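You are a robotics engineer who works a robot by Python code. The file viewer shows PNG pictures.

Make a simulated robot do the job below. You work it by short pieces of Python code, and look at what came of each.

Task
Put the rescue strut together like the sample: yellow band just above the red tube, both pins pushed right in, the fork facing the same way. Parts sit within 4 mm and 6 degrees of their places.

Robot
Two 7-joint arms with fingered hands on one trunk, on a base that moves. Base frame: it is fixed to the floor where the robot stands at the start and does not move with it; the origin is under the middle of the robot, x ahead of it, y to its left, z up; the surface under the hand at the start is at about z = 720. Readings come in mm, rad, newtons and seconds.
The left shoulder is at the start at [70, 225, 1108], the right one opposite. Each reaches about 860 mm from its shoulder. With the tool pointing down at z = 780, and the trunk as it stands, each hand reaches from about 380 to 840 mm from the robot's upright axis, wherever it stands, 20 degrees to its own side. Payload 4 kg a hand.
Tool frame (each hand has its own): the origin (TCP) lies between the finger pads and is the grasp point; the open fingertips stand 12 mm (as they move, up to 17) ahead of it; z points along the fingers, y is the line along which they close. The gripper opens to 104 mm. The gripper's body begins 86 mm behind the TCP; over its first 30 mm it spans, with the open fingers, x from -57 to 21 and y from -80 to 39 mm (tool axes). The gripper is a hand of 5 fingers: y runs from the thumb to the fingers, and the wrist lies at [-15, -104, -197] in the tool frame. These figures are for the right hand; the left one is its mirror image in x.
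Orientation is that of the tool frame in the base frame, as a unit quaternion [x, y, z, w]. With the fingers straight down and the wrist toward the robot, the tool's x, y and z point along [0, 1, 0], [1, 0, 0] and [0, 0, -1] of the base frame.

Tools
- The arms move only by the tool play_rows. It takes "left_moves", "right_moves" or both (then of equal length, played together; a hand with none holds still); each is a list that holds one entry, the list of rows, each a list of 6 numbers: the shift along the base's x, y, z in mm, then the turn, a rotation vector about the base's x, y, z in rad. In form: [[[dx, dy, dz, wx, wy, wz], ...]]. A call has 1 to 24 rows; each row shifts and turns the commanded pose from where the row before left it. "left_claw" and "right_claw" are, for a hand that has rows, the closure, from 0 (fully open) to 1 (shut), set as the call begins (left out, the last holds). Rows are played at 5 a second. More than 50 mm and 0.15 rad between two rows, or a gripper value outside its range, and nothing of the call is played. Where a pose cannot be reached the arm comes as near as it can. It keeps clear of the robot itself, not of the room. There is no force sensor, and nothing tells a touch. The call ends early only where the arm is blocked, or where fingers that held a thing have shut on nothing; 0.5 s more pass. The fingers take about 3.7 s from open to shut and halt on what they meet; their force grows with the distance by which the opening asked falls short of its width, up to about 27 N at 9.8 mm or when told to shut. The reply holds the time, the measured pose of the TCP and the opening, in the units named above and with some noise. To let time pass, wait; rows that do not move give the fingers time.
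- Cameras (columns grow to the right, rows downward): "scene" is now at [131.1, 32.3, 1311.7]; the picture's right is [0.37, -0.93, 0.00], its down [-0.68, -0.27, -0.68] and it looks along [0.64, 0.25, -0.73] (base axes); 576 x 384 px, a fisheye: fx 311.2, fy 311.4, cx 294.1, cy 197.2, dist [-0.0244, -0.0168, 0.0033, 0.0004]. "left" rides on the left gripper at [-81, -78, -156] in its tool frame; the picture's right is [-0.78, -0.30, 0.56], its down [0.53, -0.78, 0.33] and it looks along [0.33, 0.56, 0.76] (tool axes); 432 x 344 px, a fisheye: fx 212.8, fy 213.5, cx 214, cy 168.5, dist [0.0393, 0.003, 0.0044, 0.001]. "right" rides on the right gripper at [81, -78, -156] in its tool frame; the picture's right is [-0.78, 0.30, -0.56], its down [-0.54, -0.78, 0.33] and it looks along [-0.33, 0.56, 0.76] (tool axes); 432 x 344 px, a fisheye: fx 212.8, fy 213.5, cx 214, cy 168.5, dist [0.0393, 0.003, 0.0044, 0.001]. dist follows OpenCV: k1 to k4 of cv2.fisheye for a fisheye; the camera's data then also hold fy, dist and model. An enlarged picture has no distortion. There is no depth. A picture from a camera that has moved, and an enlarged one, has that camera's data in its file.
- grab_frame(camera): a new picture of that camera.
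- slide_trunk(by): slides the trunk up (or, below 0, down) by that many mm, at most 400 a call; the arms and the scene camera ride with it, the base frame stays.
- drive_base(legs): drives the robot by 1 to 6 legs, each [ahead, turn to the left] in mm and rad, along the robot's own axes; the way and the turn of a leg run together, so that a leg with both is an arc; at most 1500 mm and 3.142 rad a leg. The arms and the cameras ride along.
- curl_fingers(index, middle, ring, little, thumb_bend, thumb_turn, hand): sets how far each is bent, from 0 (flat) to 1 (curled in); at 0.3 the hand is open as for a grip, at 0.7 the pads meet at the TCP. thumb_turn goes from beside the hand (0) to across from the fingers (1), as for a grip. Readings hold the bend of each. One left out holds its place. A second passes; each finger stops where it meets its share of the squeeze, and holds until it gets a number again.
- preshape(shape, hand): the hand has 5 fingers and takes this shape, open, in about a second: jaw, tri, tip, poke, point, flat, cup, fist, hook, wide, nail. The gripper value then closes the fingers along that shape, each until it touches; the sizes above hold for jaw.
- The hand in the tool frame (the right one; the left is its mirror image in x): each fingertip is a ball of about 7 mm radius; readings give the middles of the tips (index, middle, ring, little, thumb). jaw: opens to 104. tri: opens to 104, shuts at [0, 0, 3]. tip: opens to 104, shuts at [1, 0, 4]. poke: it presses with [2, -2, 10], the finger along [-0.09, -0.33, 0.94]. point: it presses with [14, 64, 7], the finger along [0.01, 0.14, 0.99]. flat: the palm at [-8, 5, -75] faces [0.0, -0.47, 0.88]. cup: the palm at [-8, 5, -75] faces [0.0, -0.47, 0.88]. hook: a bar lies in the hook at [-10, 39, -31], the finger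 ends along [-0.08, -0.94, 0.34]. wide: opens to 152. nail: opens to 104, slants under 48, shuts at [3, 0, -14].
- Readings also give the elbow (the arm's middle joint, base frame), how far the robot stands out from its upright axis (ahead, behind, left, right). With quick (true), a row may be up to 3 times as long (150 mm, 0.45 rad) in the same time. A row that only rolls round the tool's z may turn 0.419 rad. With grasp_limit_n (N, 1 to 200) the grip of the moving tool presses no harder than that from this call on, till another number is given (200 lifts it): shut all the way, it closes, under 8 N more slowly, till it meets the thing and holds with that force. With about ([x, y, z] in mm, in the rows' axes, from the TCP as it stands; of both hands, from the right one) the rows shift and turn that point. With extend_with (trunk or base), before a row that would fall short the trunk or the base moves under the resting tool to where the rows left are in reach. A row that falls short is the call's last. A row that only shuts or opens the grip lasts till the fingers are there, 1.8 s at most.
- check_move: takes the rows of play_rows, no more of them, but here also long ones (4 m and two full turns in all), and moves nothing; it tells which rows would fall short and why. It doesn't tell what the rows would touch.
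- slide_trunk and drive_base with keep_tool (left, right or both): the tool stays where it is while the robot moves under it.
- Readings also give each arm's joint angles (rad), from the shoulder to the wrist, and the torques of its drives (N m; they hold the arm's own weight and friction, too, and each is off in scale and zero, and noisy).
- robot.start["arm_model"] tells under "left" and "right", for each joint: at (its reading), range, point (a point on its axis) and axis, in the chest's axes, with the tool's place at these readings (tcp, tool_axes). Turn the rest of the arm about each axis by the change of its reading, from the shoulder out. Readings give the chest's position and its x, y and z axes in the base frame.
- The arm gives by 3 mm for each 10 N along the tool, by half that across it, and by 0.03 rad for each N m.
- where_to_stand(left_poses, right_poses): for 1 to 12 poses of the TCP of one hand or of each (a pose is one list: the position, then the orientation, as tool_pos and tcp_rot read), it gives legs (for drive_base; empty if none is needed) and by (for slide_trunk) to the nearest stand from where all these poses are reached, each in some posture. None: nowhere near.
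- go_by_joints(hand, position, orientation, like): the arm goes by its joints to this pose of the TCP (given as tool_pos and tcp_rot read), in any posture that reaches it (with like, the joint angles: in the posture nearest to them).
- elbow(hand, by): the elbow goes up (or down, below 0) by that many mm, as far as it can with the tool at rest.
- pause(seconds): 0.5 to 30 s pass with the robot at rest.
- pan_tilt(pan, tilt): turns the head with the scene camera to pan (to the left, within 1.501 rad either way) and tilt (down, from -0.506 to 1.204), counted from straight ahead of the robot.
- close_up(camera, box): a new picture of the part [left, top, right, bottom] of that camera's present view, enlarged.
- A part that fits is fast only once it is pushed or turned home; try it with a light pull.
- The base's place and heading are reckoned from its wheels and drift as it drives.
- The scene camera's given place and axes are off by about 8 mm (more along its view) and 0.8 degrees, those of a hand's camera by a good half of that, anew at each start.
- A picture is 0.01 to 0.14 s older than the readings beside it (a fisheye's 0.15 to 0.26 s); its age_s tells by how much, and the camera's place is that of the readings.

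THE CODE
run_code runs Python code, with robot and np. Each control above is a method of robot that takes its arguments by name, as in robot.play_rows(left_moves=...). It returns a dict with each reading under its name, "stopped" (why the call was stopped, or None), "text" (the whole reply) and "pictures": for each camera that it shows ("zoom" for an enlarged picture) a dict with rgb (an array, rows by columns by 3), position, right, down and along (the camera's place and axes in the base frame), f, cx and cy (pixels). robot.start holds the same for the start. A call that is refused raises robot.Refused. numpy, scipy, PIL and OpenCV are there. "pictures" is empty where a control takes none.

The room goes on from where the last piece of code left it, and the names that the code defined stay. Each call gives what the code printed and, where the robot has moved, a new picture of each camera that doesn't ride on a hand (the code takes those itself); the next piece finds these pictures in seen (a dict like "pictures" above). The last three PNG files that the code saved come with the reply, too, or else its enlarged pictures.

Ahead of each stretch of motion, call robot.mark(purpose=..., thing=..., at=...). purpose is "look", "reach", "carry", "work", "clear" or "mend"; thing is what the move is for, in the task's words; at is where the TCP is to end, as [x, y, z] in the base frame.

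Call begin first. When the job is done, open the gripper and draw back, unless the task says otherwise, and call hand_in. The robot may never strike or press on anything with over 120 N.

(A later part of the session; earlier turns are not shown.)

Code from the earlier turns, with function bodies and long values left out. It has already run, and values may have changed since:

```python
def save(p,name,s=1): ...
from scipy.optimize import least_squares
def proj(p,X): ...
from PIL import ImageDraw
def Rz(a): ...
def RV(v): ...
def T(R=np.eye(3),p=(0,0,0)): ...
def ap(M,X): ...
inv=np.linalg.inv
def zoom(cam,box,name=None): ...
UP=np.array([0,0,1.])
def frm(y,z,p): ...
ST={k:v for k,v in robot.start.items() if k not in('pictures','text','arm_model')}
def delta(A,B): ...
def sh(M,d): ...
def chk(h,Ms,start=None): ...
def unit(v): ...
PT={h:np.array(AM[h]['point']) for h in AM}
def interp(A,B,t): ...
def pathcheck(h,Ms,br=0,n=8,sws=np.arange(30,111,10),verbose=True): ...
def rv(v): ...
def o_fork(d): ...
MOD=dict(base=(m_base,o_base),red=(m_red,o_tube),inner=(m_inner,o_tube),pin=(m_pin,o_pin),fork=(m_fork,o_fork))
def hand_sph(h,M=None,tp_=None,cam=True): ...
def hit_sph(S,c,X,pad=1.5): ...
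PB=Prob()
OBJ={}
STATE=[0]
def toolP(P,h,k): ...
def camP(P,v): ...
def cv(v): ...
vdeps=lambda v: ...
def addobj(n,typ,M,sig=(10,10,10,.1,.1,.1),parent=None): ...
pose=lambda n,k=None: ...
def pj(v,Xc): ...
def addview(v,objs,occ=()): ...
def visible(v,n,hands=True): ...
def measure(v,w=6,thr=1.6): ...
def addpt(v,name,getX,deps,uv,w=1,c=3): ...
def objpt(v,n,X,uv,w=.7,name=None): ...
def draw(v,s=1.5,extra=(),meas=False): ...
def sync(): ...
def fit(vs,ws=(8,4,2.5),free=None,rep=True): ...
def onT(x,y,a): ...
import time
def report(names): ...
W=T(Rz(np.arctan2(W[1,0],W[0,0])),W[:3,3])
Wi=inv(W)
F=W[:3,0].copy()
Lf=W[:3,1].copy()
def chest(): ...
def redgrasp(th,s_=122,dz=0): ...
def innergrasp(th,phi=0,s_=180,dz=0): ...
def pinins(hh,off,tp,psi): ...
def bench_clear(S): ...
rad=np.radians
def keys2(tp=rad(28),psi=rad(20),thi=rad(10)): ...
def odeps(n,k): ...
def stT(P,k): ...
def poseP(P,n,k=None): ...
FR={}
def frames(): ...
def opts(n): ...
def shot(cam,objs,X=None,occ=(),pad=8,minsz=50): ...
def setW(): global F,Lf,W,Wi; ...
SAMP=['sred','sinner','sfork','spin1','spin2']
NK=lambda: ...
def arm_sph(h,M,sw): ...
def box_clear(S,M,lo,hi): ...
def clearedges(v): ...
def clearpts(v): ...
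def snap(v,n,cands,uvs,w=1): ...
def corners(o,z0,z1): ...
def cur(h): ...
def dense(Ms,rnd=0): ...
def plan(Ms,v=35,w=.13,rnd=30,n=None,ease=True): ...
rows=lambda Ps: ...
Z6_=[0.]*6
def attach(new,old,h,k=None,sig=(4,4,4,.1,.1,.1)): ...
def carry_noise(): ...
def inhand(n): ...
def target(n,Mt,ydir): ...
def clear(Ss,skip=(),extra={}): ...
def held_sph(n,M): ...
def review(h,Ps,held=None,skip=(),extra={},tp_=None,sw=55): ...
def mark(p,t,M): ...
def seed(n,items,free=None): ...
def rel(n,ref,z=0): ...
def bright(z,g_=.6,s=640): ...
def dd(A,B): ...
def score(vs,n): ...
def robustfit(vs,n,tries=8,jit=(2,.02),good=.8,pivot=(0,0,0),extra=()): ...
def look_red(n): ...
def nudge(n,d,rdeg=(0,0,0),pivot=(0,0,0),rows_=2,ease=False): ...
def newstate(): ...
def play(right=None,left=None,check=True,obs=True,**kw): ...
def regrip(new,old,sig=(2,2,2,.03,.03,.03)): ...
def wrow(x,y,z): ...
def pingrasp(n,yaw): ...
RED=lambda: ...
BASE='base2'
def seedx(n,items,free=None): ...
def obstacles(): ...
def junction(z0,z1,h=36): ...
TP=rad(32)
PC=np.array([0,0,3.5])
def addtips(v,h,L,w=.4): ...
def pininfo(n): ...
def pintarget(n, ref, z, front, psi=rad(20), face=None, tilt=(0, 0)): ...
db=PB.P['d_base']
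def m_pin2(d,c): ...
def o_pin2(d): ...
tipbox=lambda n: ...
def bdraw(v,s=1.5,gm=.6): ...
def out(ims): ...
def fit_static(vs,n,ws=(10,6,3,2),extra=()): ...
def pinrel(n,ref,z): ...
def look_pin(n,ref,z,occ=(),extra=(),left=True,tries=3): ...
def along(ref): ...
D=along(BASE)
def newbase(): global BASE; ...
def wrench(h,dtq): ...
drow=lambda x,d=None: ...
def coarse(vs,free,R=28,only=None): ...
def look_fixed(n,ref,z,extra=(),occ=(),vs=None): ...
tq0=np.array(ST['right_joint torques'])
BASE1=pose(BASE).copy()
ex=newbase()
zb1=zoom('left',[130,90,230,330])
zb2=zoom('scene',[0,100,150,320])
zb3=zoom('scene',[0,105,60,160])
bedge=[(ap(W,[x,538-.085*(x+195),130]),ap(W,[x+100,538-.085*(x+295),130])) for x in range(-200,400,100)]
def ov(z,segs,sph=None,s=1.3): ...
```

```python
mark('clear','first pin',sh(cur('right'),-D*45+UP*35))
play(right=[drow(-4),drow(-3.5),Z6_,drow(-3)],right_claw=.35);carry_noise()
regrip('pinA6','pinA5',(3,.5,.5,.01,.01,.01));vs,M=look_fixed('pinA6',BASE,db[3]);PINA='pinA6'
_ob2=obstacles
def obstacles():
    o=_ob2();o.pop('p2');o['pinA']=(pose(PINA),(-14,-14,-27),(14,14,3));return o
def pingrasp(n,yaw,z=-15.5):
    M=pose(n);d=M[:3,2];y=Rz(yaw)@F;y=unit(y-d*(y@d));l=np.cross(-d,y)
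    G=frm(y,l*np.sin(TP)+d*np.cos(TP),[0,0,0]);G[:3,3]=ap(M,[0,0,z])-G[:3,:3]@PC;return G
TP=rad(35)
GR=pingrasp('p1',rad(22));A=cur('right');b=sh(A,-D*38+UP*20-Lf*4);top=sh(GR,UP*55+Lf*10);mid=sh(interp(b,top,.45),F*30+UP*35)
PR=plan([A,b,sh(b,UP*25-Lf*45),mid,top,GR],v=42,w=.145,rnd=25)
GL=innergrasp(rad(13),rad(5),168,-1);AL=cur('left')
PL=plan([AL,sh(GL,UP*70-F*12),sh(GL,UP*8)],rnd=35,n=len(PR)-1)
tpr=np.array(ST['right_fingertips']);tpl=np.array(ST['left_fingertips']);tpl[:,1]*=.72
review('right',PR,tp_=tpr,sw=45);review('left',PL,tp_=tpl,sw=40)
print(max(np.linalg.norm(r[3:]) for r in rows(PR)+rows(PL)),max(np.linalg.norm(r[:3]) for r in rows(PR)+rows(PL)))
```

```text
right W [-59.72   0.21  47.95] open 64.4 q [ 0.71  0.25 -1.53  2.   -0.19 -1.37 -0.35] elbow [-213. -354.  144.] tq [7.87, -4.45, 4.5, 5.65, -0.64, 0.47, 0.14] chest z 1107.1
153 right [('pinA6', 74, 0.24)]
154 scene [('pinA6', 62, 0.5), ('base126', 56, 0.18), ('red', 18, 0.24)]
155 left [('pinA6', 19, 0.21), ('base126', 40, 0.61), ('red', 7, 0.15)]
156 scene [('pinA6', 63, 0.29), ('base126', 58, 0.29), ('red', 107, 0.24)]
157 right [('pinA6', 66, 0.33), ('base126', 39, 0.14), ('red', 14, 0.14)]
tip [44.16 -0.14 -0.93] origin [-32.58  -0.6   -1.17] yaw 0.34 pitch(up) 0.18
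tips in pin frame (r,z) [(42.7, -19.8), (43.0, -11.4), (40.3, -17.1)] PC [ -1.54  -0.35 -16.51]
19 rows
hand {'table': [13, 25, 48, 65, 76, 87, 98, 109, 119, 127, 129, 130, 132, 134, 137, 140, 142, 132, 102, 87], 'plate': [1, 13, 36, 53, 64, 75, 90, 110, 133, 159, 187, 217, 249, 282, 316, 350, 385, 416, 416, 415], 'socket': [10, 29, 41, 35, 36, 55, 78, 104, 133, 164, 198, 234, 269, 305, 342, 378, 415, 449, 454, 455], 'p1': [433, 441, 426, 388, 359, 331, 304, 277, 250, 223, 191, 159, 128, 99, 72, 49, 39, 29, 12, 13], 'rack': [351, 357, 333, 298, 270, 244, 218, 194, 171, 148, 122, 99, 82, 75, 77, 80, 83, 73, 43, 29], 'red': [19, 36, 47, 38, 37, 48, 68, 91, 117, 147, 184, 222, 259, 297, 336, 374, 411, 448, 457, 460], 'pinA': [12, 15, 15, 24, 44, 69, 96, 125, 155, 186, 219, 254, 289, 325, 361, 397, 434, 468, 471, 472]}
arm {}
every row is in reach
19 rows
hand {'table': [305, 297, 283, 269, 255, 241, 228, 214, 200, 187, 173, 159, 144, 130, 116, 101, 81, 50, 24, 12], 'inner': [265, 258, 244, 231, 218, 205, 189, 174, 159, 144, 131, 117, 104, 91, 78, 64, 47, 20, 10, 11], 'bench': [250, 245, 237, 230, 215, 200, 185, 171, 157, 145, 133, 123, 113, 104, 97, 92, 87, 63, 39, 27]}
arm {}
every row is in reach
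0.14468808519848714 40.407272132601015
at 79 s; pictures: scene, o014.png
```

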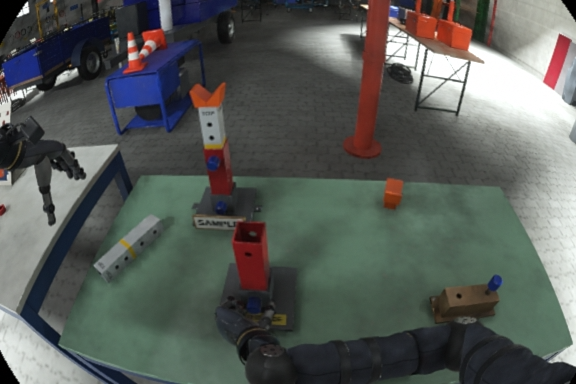

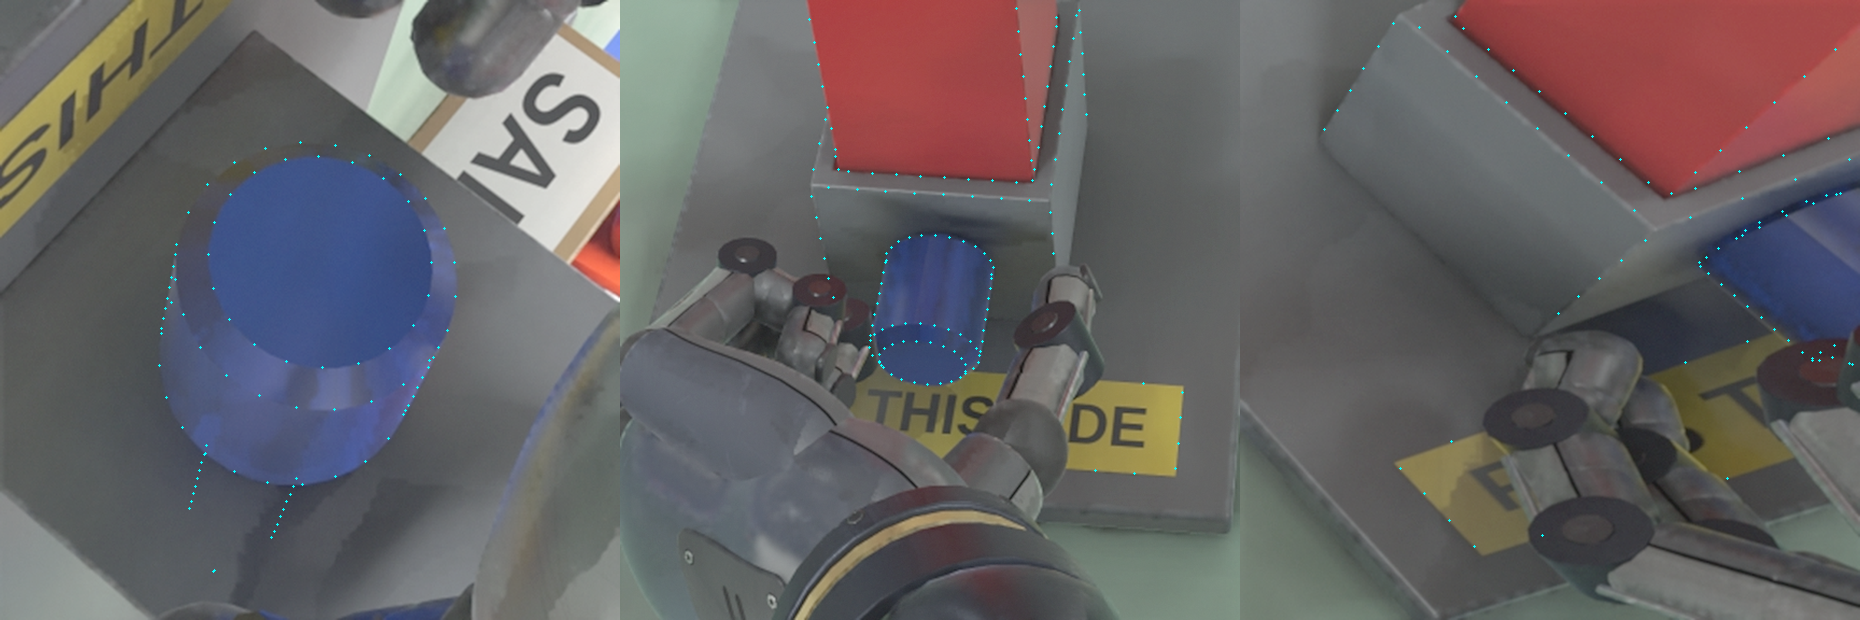

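```python
b=sh(A,-D*40+UP*38);mid=sh(interp(b,top,.45),F*30+UP*30)
PR=plan([A,b,sh(b,UP*12-Lf*45),mid,top,GR],v=38,w=.145,rnd=22)
PL=plan([AL,sh(GL,UP*80-F*8),sh(GL,UP*8)],v=25,rnd=35,n=len(PR)-1)
print(len(PR)-1,max(np.linalg.norm(r[3:]) for r in rows(PR)+rows(PL)))
mark('reach','grey tube with the yellow band, and second pin',GL)
play(right=rows(PR),left=rows(PL),left_claw=.23)
print(ST['left_fingertips'])
vs=[shot('right',['p1'],ap(pose('p1'),corners(14,-27,3))),shot('left',['inner0']),shot('scene',['p1'],pad=18),shot('scene',['inner0']),shot('scene',['red',BASE,PINA]),shot('right',['fork0']),shot('right',[BASE,PINA],occ=['red']),shot('left',['red',BASE,PINA]),shot('left',SAMP,occ=['sbase'])];vs=[v for v in vs if v]
coarse(vs,NK());fit(vs,(6,4,3,2),free=NK()+['o_p1','o_inner0']);report(NK())
print('right error',dd(pingrasp('p1',rad(22)),cur('right')));print('left error',dd(innergrasp(rad(13),rad(5),168,-1),cur('left')))
out([bdraw(v,620/v['rgb'].shape[0],.8) for v in vs[0:3:2]]);out([bdraw(v,700/v['rgb'].shape[0],.8) for v in vs[1:4:2]]);save(FR['left'],'l2.png',2)
```

```text
20 0.14189961142046212
left W [ 53.7  373.08  28.45] open 80.2 q [ 0.97  0.73 -0.62  0.67  1.44 -1.8  -2.42] elbow [-219.  369.  257.] tq [15.42, 6.27, 3.71, 4.55, 0.6, -0.23, -0.01] chest z 1106.8
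right W [ -77.06 -520.73  106.55] open 66.1 q [ 0.34  1.58 -0.75  1.46  2.58 -1.   -0.76] elbow [-405. -626.  386.] tq [3.94, 14.29, 6.35, 0.61, 0.97, 0.1, 0.13] chest z 1106.8
[[-6.1, 46.9, 4.6], [11.1, 47.0, 4.5], [26.6, 48.1, -0.2], [43.2, 48.0, -15.0], [-0.5, -47.5, 2.2]]
158 right [('p1', 68, 0.28)]
159 left [('inner0', 90, 0.64)]
160 scene [('p1', 82, 0.2)]
161 scene [('inner0', 140, 0.35)]
162 scene [('red', 111, 0.29), ('base126', 84, 0.21), ('pinA6', 65, 0.34)]
163 right [('fork0', 119, 0.61)]
164 right [('base126', 82, 0.45), ('pinA6', 80, 0.28)]
165 left [('red', 78, 0.54), ('base126', 91, 0.3), ('pinA6', 74, 0.37)]
166 left []
n_scene_28 (array([ 1.08,  0.61, -0.78]), array([ 0.07, -0.06,  0.03])) sd [0.23 0.45 0.18 0.   0.   0.  ]
n_left_28 (array([-2.56, -2.53,  0.25]), array([-0.4 , -0.07,  0.06])) sd [0.17 0.25 0.53 0.   0.   0.  ]
n_right_28 (array([-2.89, -2.03, -1.74]), array([ 0.05,  0.17, -0.01])) sd [0.29 0.12 0.23 0.   0.   0.  ]
right error [-0.58 -1.84  2.91  0.27  0.49  0.18]
left error [-3.53  1.74  8.09 -0.32  0.41 -0.39]
at 84 s; pictures: scene, o015.png, o016.png, l2.png
```

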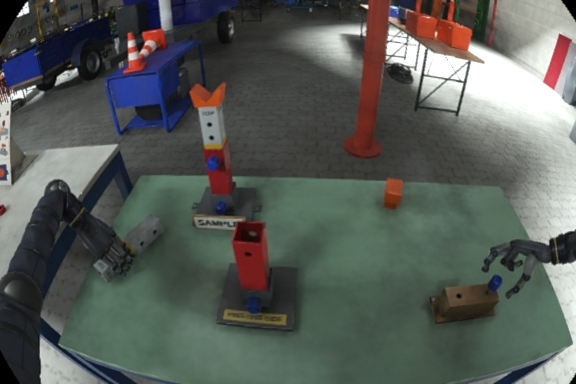

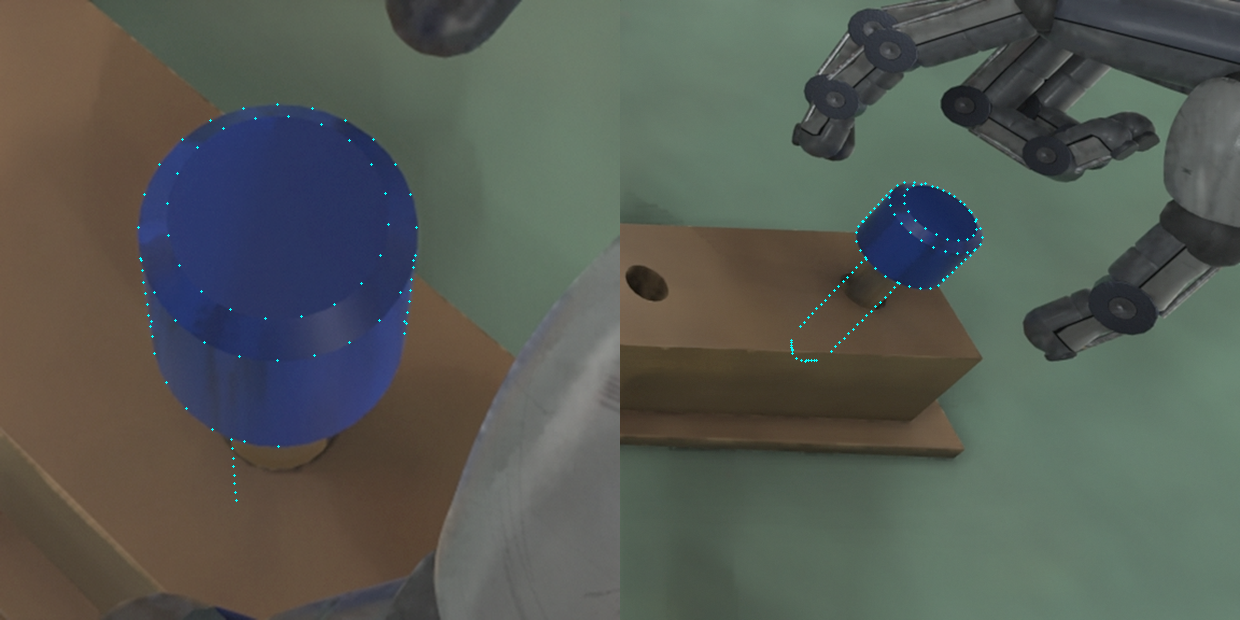

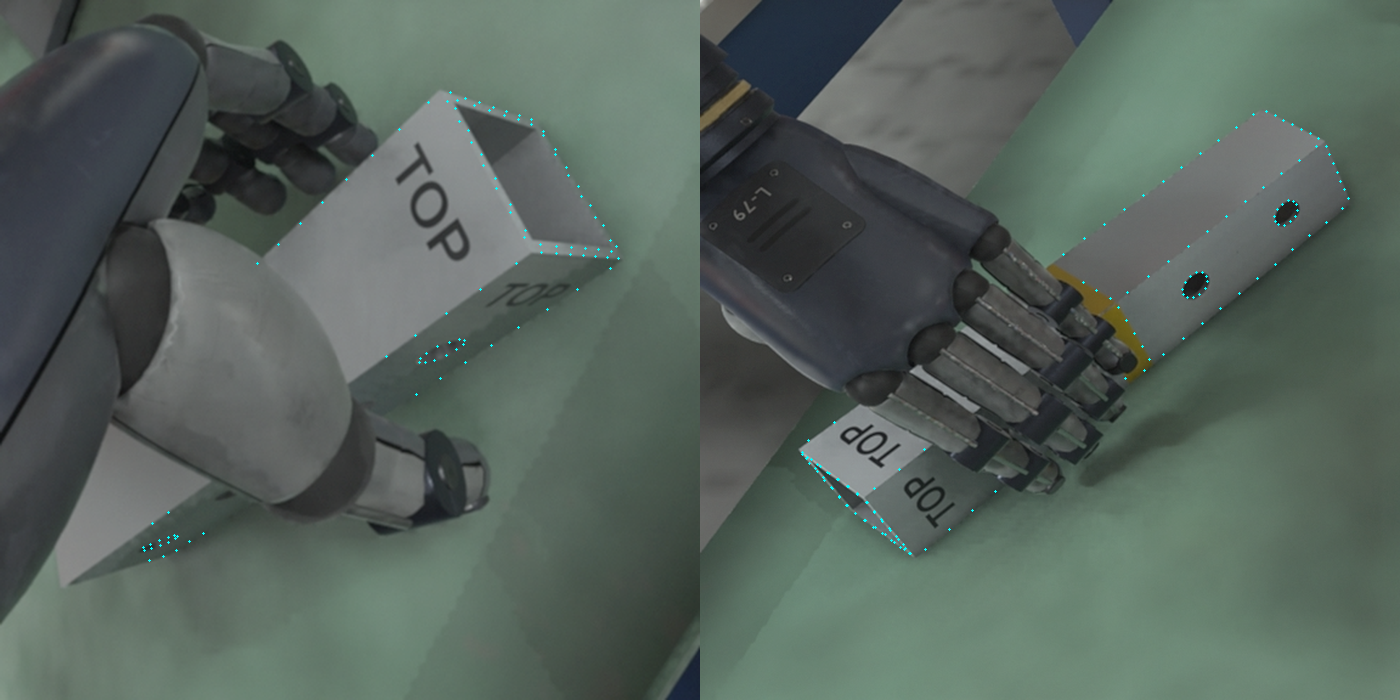

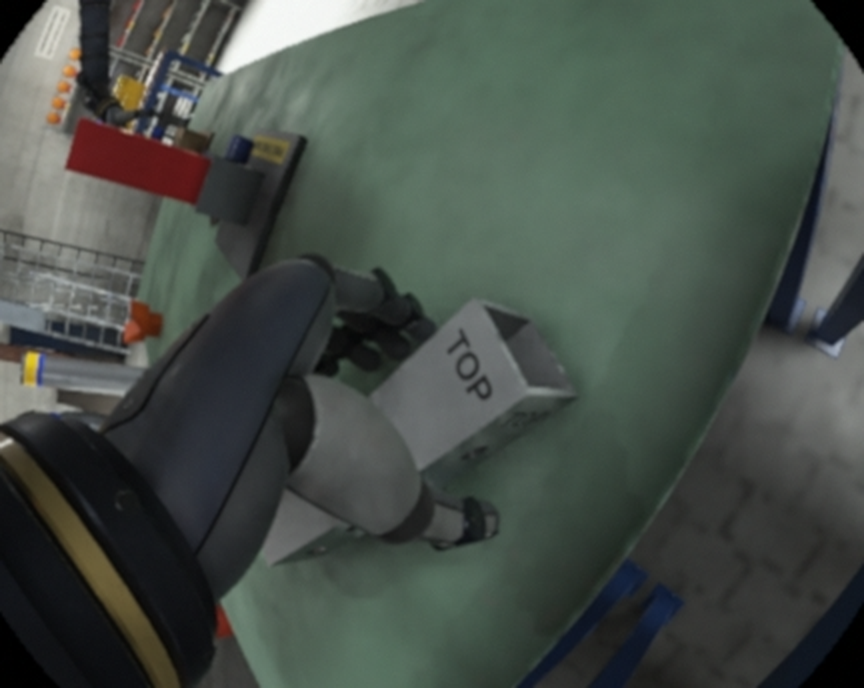

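```python
fit(vs,(5,3,2),rep=False);fit(vs,(2,))
report(['zt','cal_right','cal_scene','cal_left']+NK()+['d_'+t for t in MOD])
GR=pingrasp('p1',rad(22));GL=innergrasp(rad(13),rad(5),170,-1)
print('right error',dd(GR,cur('right')));print('left error',dd(GL,cur('left')))
print('left tips z at grasp',ap(Wi@GL,ST['left_fingertips'])[:,2])
out([bdraw(vs[1],2,.8)])
```

```text
158 right [('p1', 69, 0.21)]
159 left [('inner0', 86, 0.24)]
160 scene [('p1', 81, 0.18)]
161 scene [('inner0', 143, 0.28)]
162 scene [('red', 111, 0.25), ('base126', 84, 0.15), ('pinA6', 64, 0.33)]
163 right [('fork0', 119, 0.43)]
164 right [('base126', 81, 0.3), ('pinA6', 81, 0.34)]
165 left [('red', 78, 0.55), ('base126', 91, 0.23), ('pinA6', 72, 0.28)]
166 left []
zt [719.] sd [0.54]
cal_right (array([-2.31, -1.82, -3.33]), array([ 0.21,  0.1 , -0.07])) sd [0.3  0.28 0.42 0.   0.   0.  ]
cal_scene (array([-5.15,  3.96,  4.1 ]), array([ 0.12, -0.24, -0.79])) sd [0.6  0.6  0.69 0.   0.   0.  ]
cal_left (array([-3.86,  0.28,  5.15]), array([-0.14,  0.27,  0.23])) sd [0.42 0.44 0.59 0.   0.   0.  ]
n_scene_28 (array([ 0.1 ,  0.31, -0.61]), array([ 0.06, -0.02,  0.02])) sd [0.7  0.67 0.41 0.   0.   0.  ]
n_left_28 (array([-0.79, -1.24, -0.32]), array([-0.23, -0.  ,  0.02])) sd [0.59 0.69 0.63 0.   0.   0.  ]
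n_right_28 (array([-1.94, -0.9 , -1.01]), array([ 0.05,  0.16, -0.01])) sd [0.6  0.5  0.53 0.   0.   0.  ]
d_base [30.55 25.7  71.92 42.78  6.45 12.42 45.98 70.1  65.17] sd [0.03 0.03 0.17 0.19 0.04 0.18 0.07 0.08 0.06]
d_red [ 24.89  22.06 200.13   6.49  30.31  29.4 ] sd [0.03 0.03 0.23 0.04 0.13 0.09]
d_inner [ 21.53  18.55 220.75   6.22  30.1   80.21 140.47 175.58 111.25 123.27] sd [0.04 0.23 0.26 0.06 0.25 0.25 0.26 0.27 0.22 0.22]
d_pin [14.   27.07  3.02  6.03 76.85  7.2   2.9 ] sd [0.02 0.06 0.02 0.03 0.24 0.39 0.16]
d_fork [23.89 35.53 29.06 69.35 40.71 27.95 29.68 17.64] sd [0.05 0.12 0.12 0.13 0.25 0.15 0.15 0.06]
right error [-0.66 -1.77  2.26  0.2   0.52  0.18]
left error [-0.86 -0.11  7.27 -0.22  0.27 -0.39]
left tips z at grasp [11.24 15.18 23.12 41.21 23.05]
at 84 s; pictures: o017.png
```

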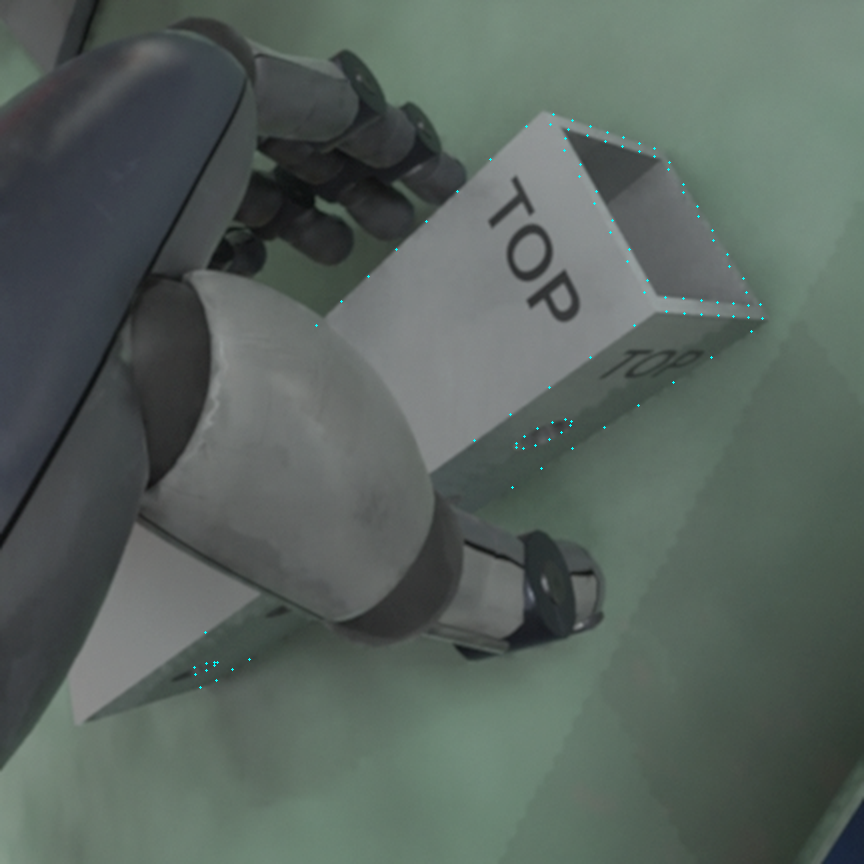

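```python
eR=np.array(delta(cur('right'),GR));eR[3:]=0;eR[2]+=.8;eL=np.array(delta(cur('left'),GL));eL[3:]=0;eL[2]+=.3
f_=lambda a:[float(x) for x in a]
play(right=[f_(eR)]+[Z6_]*9,left=[f_(eL/2),f_(eL/2)]+[Z6_]*8,right_claw=1,left_claw=1);carry_noise()
print(ST['right_fingertips'],ST['left_fingertips'])
attach('pb1','p1','right',sig=(3,3,3,.1,.1,.1));attach('in1','inner0','left',sig=(4,4,4,.05,.05,.05))
vs=[shot('right',['pb1'],ap(pose('pb1'),corners(14,-27,3))),shot('left',['in1']),shot('scene',['pb1'],pad=18),shot('scene',['in1']),shot('scene',['red',BASE,PINA]),shot('right',['fork0']),shot('right',[BASE,PINA],occ=['red']),shot('left',['red',BASE,PINA])]
fr=NK()+['o_pb1','o_in1'];coarse(vs,fr);fit(vs,(8,6,4,3,2),free=fr);report(NK());pininfo('pb1');print('pin moved',dd(pose('p1'),pose('pb1')),'\ninner moved',dd(pose('inner0'),pose('in1')))
print(ap(inv(inhand('in1')),ST['left_fingertips']))
out([bdraw(v,620/v['rgb'].shape[0],.8) for v in vs[0:3:2]]);out([bdraw(v,700/v['rgb'].shape[0],.8) for v in vs[1:4:2]])
```

```text
left W [ 55.62 376.06  21.15] open 34.9 q [ 0.98  0.71 -0.62  0.64  1.43 -1.78 -2.44] elbow [-219.  360.  258.] tq [16.45, 5.67, 3.3, 4.54, 0.58, -0.26, 0.02] chest z 1106.8
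right W [ -76.41 -520.24  105.65] open 19.4 q [ 0.34  1.57 -0.75  1.47  2.57 -0.99 -0.76] elbow [-407. -628.  380.] tq [4.22, 14.29, 6.86, 0.16, 0.93, -0.01, 0.12] chest z 1106.8
[[7.4, 15.0, 3.4], [-9.4, 14.3, 3.9], [-25.1, -7.5, -57.7], [-35.4, -7.5, -65.0], [-0.3, -21.4, 2.8]] [[-5.4, 26.3, 2.7], [10.5, 25.4, 3.2], [28.0, 21.1, -0.2], [42.7, 23.0, -11.8], [-2.2, -26.6, 3.3]]
167 right [('pb1', 47, 0.26)]
168 left [('in1', 83, 0.22)]
169 scene [('pb1', 70, 0.2)]
170 scene [('in1', 148, 0.29)]
171 scene [('red', 109, 0.25), ('base126', 84, 0.12), ('pinA6', 65, 0.31)]
172 right [('fork0', 119, 0.36)]
173 right [('base126', 86, 0.3), ('pinA6', 82, 0.32)]
174 left [('red', 78, 0.51), ('base126', 94, 0.21), ('pinA6', 76, 0.33)]
n_scene_29 (array([-0.05,  0.19, -0.39]), array([0.03, 0.01, 0.03])) sd [0.56 0.6  0.57 0.   0.   0.  ]
n_left_29 (array([-1.  , -0.83, -0.12]), array([-0.16, -0.01, -0.07])) sd [0.37 0.48 0.65 0.   0.   0.  ]
n_right_29 (array([-0.59, -1.61, -0.81]), array([-0.05,  0.08,  0.03])) sd [0.6  0.37 0.42 0.   0.   0.  ]
pin dir in tool [-0.57  0.03  0.82] origin [-8.87 -2.44 16.91] 
tips in pin frame (r,z) [(np.float64(19.0), np.float64(-19.8)), (np.float64(18.8), np.float64(-9.9)), (np.float64(18.4), np.float64(-17.1))]
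pin moved [-2.1  -0.57  0.1   1.12 -1.13  2.76] 
inner moved [ 0.91  2.37  0.58 -0.08 -0.    0.57]
[[ 26.38  -8.13 175.25]
 [ 26.01  -5.02 159.62]
 [ 22.62   2.51 143.25]
 [ 25.93  16.88 131.55]
 [-26.26  -3.58 171.06]]
at 86 s; pictures: scene, o018.png, o019.png
```

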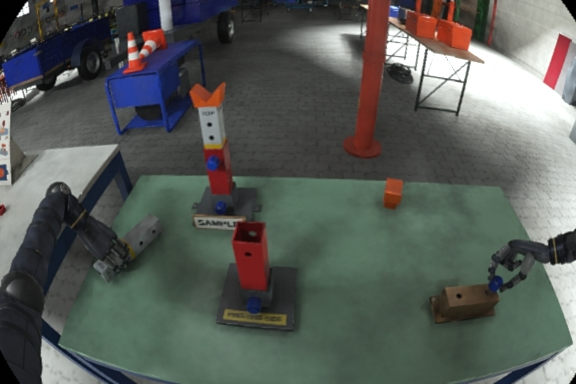

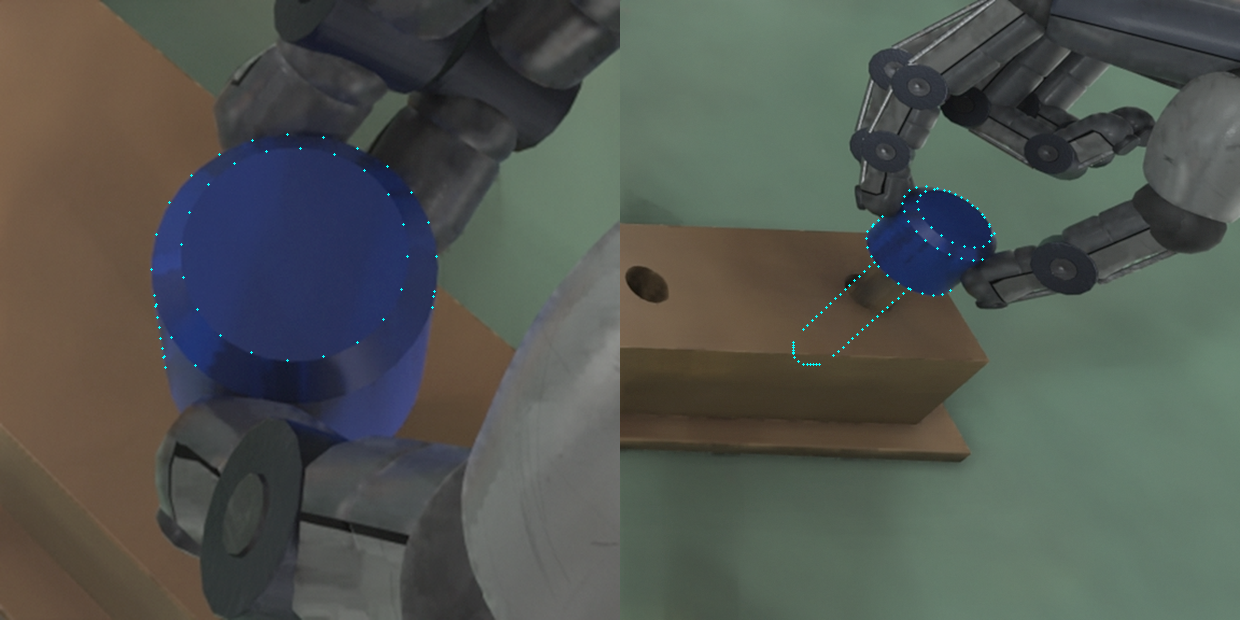

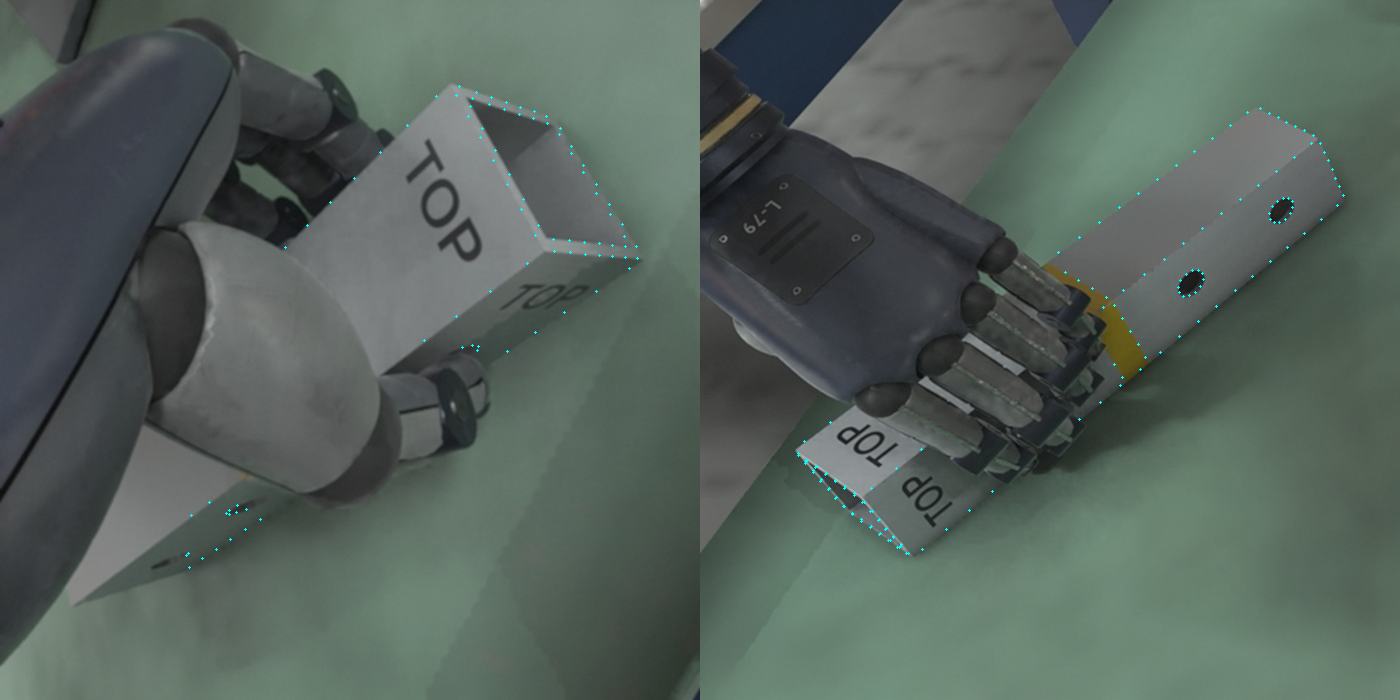

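```python
dr=PB.P['d_red'];di=PB.P['d_inner'];SL=PB.P['d_pin'][4];HZ=dr[2]-dr[5]
def intarget(n,z,tilt=(0,0),off=(0,0)):
    R=pose('red');R=R@T(Rz(np.pi) if R[:3,0]@F<0 else np.eye(3))
    return target(n,R@T(RV([rad(tilt[0]),rad(tilt[1]),0]),[off[0],off[1],dr[2]+z]),F)
def sph_dist(A,B): return float((np.linalg.norm(A[:,None,:3]-B[None,:,:3],axis=2)-A[:,3,None]-B[None,:,3]).min())
DEP=dr[5]+di[5]
EL=intarget('in1',20);EL2=intarget('in1',-DEP);AL=cur('left');AR=cur('right')
print('left final',clear([hand_sph('left',EL2)],skip=['inner']))
for ps in(0,10,20,35):
    ER=pintarget('pb1','red',HZ,dr[0]+SL+14,rad(ps));ER2=pintarget('pb1','red',HZ,dr[0]+2,rad(ps))
    up_=sh(AR,UP*100);mid=sh(interp(up_,ER,.55),F*35+UP*15)
    ML=[sh(AL,UP*80),sh(interp(sh(AL,UP*80),EL,.5),UP*40),EL,EL2,EL2,EL2,EL2];MR=[up_,mid,ER,ER,sh(ER,-D*10),ER2,sh(ER2,D*10)]
    t=robot.check_move(left_moves=[rows([AL]+ML)],right_moves=[rows([AR]+MR)])['text']
    print(ps,'hands',[round(sph_dist(hand_sph('left',EL2),hand_sph('right',M))) for M in(ER,ER2)],pathcheck('right',[inv(chest())@ER]*2,n=1,verbose=False,sws=[50])[0][:2],[l for l in t.split('\n') if 'fingertips' not in l])
```

```text
left final {'red': [14]}
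0 hands [103, 23] (array([ 0.81,  0.15, -1.45,  2.42, -0.1 , -1.71, -0.13]), np.float64(0.09326180604744527)) ['right hand would fall short: row 3, 4, 5, 6 (row 3: joint 4 at its end (1 is at the shoulder); short by 235.0 mm and 0.803 rad; another posture of the arm reaches the last pose; with extend_with the robot looks for a place from which the rows are in reach)']
10 hands [103, 27] (array([ 0.85,  0.06, -1.43,  2.36,  0.  , -1.86, -0.23]), np.float64(0.14350046644720216)) ['right hand would fall short: row 3, 4, 5 (row 3: joint 4 at its end (1 is at the shoulder); short by 217.0 mm and 0.75 rad; another posture of the arm reaches the last pose; with extend_with the robot looks for a place from which the rows are in reach)']
20 hands [99, 32] (array([ 0.87, -0.03, -1.41,  2.29,  0.08, -2.  , -0.33]), np.float64(0.011232645425076626)) ['right hand would fall short: row 3 (row 3: joint 4 at its end (1 is at the shoulder); short by 175.0 mm and 0.646 rad; another posture of the arm reaches the last pose; with extend_with the robot looks for a place from which the rows are in reach)']
35 hands [97, 31] (array([ 0.9 , -0.14, -1.41,  2.15,  0.15, -2.16, -0.48]), np.float64(-0.15542323169236738)) ['every row is in reach']
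at 86 s; pictures: scene
```

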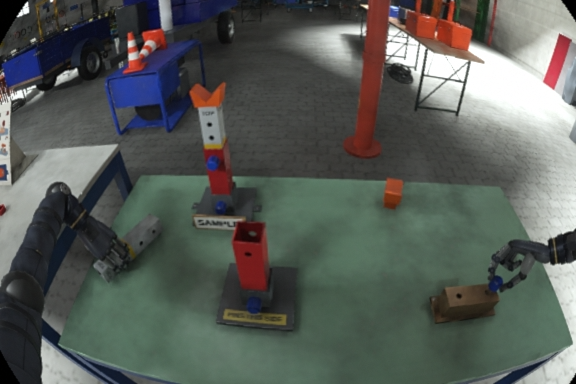

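```python
def bez(A,B,x,n):
    d=np.array(delta(A,B));o=[]
    for t in np.linspace(0,1,n+1):
        e=d*t+3*t*(1-t)**2*x[:6]+3*t*t*(1-t)*x[6:];o.append(T(rv(e[3:])@A[:3,:3],A[:3,3]+e[:3]))
    return o
def optpath(h,A,B,held=None,skip=(),want=30,other=None,n=14,x0=None,tp_=None):
    C=chest();Ci=inv(C);wv=[15 if h=='left' else -15,-104.4,-197.3];S0_=hand_sph(h,np.eye(4),tp_)[::3]
    if held: S0_=np.vstack([S0_,held_sph(held,np.eye(4))[::3]])
    obs=[o for k_,o in obstacles().items() if k_ not in skip];sc=np.array([100,100,100,.4,.4,.4]*2)
    def cl(M):
        S=np.c_[ap(M,S0_[:,:3]),S0_[:,3]];w=ap(Ci@M,wv);d=np.linalg.norm(w-PT[h][1])
        return np.array([box_clear(S,*o) for o in obs]+[bench_clear(S),d-285+want,622-d+want,w[0]-205+want]+([sph_dist(S,other)] if other is not None else []))
    ca,cb=np.minimum(cl(A),want),np.minimum(cl(B),want)
    def res(x):
        Ps=bez(A,B,x*sc,n);r=[np.array(rows(Ps))/[40,40,40,.14,.14,.14]]
        for i,M in enumerate(Ps[1:-1],1): r.append(np.minimum(cl(M)-np.minimum(np.minimum(ca+8*i,cb+8*(n-i)),want),0)/4)
        return np.concatenate([a.ravel() for a in r])
    s=least_squares(res,np.zeros(12) if x0 is None else x0,max_nfev=30);return bez(A,B,s.x*sc,n)
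PSI=rad(15)
ER=pintarget('pb1','red',HZ,dr[0]+SL+14,PSI);a1=sh(AR,UP*75)
t0=time.time();BR=optpath('right',a1,ER,'pb1',skip=['p1','inner'],want=35,x0=np.r_[.5*F,0,0,0,.3*F,Lf*1.]);a2=sh(AL,UP*55-F*8)
BL=optpath('left',a2,EL,'in1',skip=['p1','inner'],want=55);print(time.time()-t0)
PR=[AR,sh(AR,UP*12),sh(AR,UP*34),sh(AR,UP*60)];PR+=plan([PR[-1]]+BR,v=40,w=.143,rnd=14)[1:]
PL=[AL,sh(AL,UP*10)];PL+=plan([PL[-1]]+BL,v=40,w=.143,rnd=20)[1:]
review('right',PR,'pb1',skip=['p1','inner']);review('left',PL,'in1',skip=['inner'])
print([ap(Wi,M[:3,3]).round().tolist() for M in PR[::2]]);print([ap(Wi,M[:3,3]).round().tolist() for M in PL[::2]])
```

```text
1.884505271911621
19 rows
hand {'rack': [29, 41, 63, 89, 106, 114, 119, 123, 130, 144, 164, 189, 216, 246, 278, 310, 341, 373, 396, 407], 'red': [472, 472, 472, 472, 460, 419, 377, 335, 291, 247, 203, 159, 118, 84, 57, 44, 48, 66, 84, 93]}
arm {}
held {'table': [9, 21, 43, 69, 86, 93, 99, 104, 108, 112, 115, 119, 124, 130, 137, 145, 154, 165, 168, 170], 'rack': [-27, -26, -17, 9, 26, 33, 39, 44, 55, 79, 109, 142, 177, 215, 253, 293, 333, 374, 404, 416], 'red': [478, 478, 478, 478, 467, 429, 389, 350, 312, 274, 236, 199, 163, 128, 97, 68, 48, 14, 6, 14]}
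every row is in reach
20 rows
hand {'table': [7, 17, 40, 74, 92, 113, 137, 164, 192, 222, 252, 281, 308, 334, 350, 363, 370, 372, 368, 361, 357], 'bench': [21, 30, 52, 87, 112, 139, 161, 181, 201, 221, 241, 262, 281, 300, 319, 336, 351, 366, 379, 389, 394]}
arm {}
held {'table': [1, 11, 34, 59, 66, 76, 88, 102, 118, 135, 152, 169, 186, 201, 215, 226, 234, 238, 238, 235, 233], 'red': [307, 307, 304, 296, 283, 266, 247, 226, 204, 181, 164, 151, 140, 129, 114, 89, 59, 34, 24, 21, 19]}
every row is in reach
[[-77.0, -520.0, 105.0], [-77.0, -520.0, 139.0], [-78.0, -508.0, 182.0], [-79.0, -430.0, 193.0], [-73.0, -352.0, 196.0], [-66.0, -276.0, 192.0], [-64.0, -202.0, 186.0], [-75.0, -128.0, 181.0], [-101.0, -59.0, 181.0], [-135.0, -2.0, 184.0]]
[[54.0, 376.0, 21.0], [50.0, 376.0, 54.0], [41.0, 339.0, 105.0], [34.0, 294.0, 154.0], [28.0, 248.0, 212.0], [22.0, 202.0, 272.0], [15.0, 156.0, 328.0], [9.0, 110.0, 374.0], [3.0, 64.0, 404.0], [-4.0, 18.0, 410.0], [-7.0, -8.0, 403.0]]
at 86 s; pictures: scene
```

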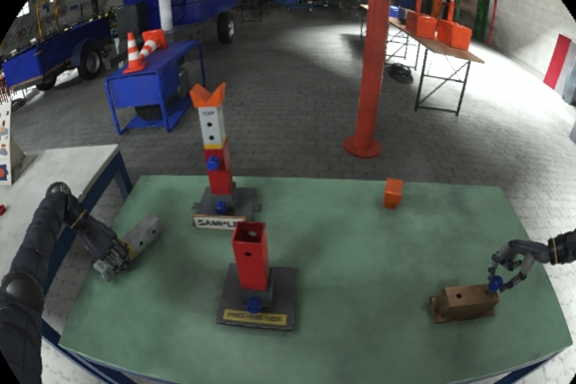

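```python
EW=sh(ER,-D*8);EW[:3,:3]=RV(np.cross(UP,D)*rad(20))@EW[:3,:3]
BR=optpath('right',a1,EW,'pb1',skip=['p1','inner'],want=40,x0=np.r_[.5*F,0,0,0,.3*F,Lf*1.],n=20)
PR=[AR,sh(AR,UP*12),sh(AR,UP*34),sh(AR,UP*60)];PR+=plan([PR[-1]]+BR,v=40,w=.143,rnd=14,n=len(PL)-4)[1:]
c=clear([held_sph('pb1',M) for M in PR],skip=['p1','inner']);print(c.get('red'));assert min(c.get('red',[99]))>18
print(clear([hand_sph('right',M) for M in PR],skip=['p1','inner']).get('red'),min(sph_dist(hand_sph('right',a),np.vstack([hand_sph('left',b),held_sph('in1',b)])) for a,b in zip(PR,PL)))
mark('carry','grey tube with the yellow band, and second pin',EL2)
play(right=rows(PR),left=rows(PL));print(ST['right_fingertips'],ST['left_fingertips'])
_ob3=obstacles
def obstacles():
    o=_ob3();o.pop('p1');o.pop('inner');return o
regrip('pb2','pb1',(3,3,3,.15,.15,.15));regrip('in2','in1',(30,30,30,.2,.2,.2))
def shots_in(n,z0=170,z1=270):
    J=junction(z0,z1,32)
    return [shot('left',[n]),shot('scene',[n,'red']),shot('right',[n,'red']),shot('scene',[n,'red'],J),shot('right',[n,'red'],J),shot('left',[n,'red'],J),shot('left',['red',BASE],occ=[n,PINA]),shot('scene',['red',BASE],occ=[n,PINA]),shot('right',['red',BASE,PINA],occ=[n])]
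vs=shots_in('in2')
def outv(vs,px=600,gm=.75): out([bdraw(v,px/v['rgb'].shape[0],gm) for v in vs if v])
outv(vs[:3]);outv(vs[3:6]);outv(vs[6:])
```

```text
[478, 478, 478, 478, 468, 432, 394, 357, 321, 285, 251, 219, 189, 162, 136, 109, 77, 51, 35, 30, 27]
None 113.81825412719095
left W [ -6.67  -8.46 402.15] open 32.4 q [ 1.08  0.98 -0.83  2.06  1.7  -0.59  1.22] elbow [-259.  423.  312.] tq [13.19, 3.1, 8.23, 1.21, 0.33, 1.81, -0.09] chest z 1108.2
right W [-149.44   11.56  187.05] open 16.1 q [ 1.31  0.12 -1.45  2.27  0.76 -1.66  0.19] elbow [-113. -310.  306.] tq [9.71, -1.87, 6.56, 1.5, -0.63, 0.47, 0.14] chest z 1108.2
[[9.7, 12.6, 4.3], [-9.7, 14.5, 4.1], [-25.3, -5.8, -65.9], [-37.1, -7.0, -69.9], [1.0, -21.0, 2.7]] [[-6.1, 24.3, 3.2], [11.3, 23.4, 4.4], [27.6, 21.2, 1.2], [41.7, 22.2, -12.0], [1.2, -28.0, 3.2]]
at 91 s; pictures: scene, o020.png, o021.png, o022.png
```

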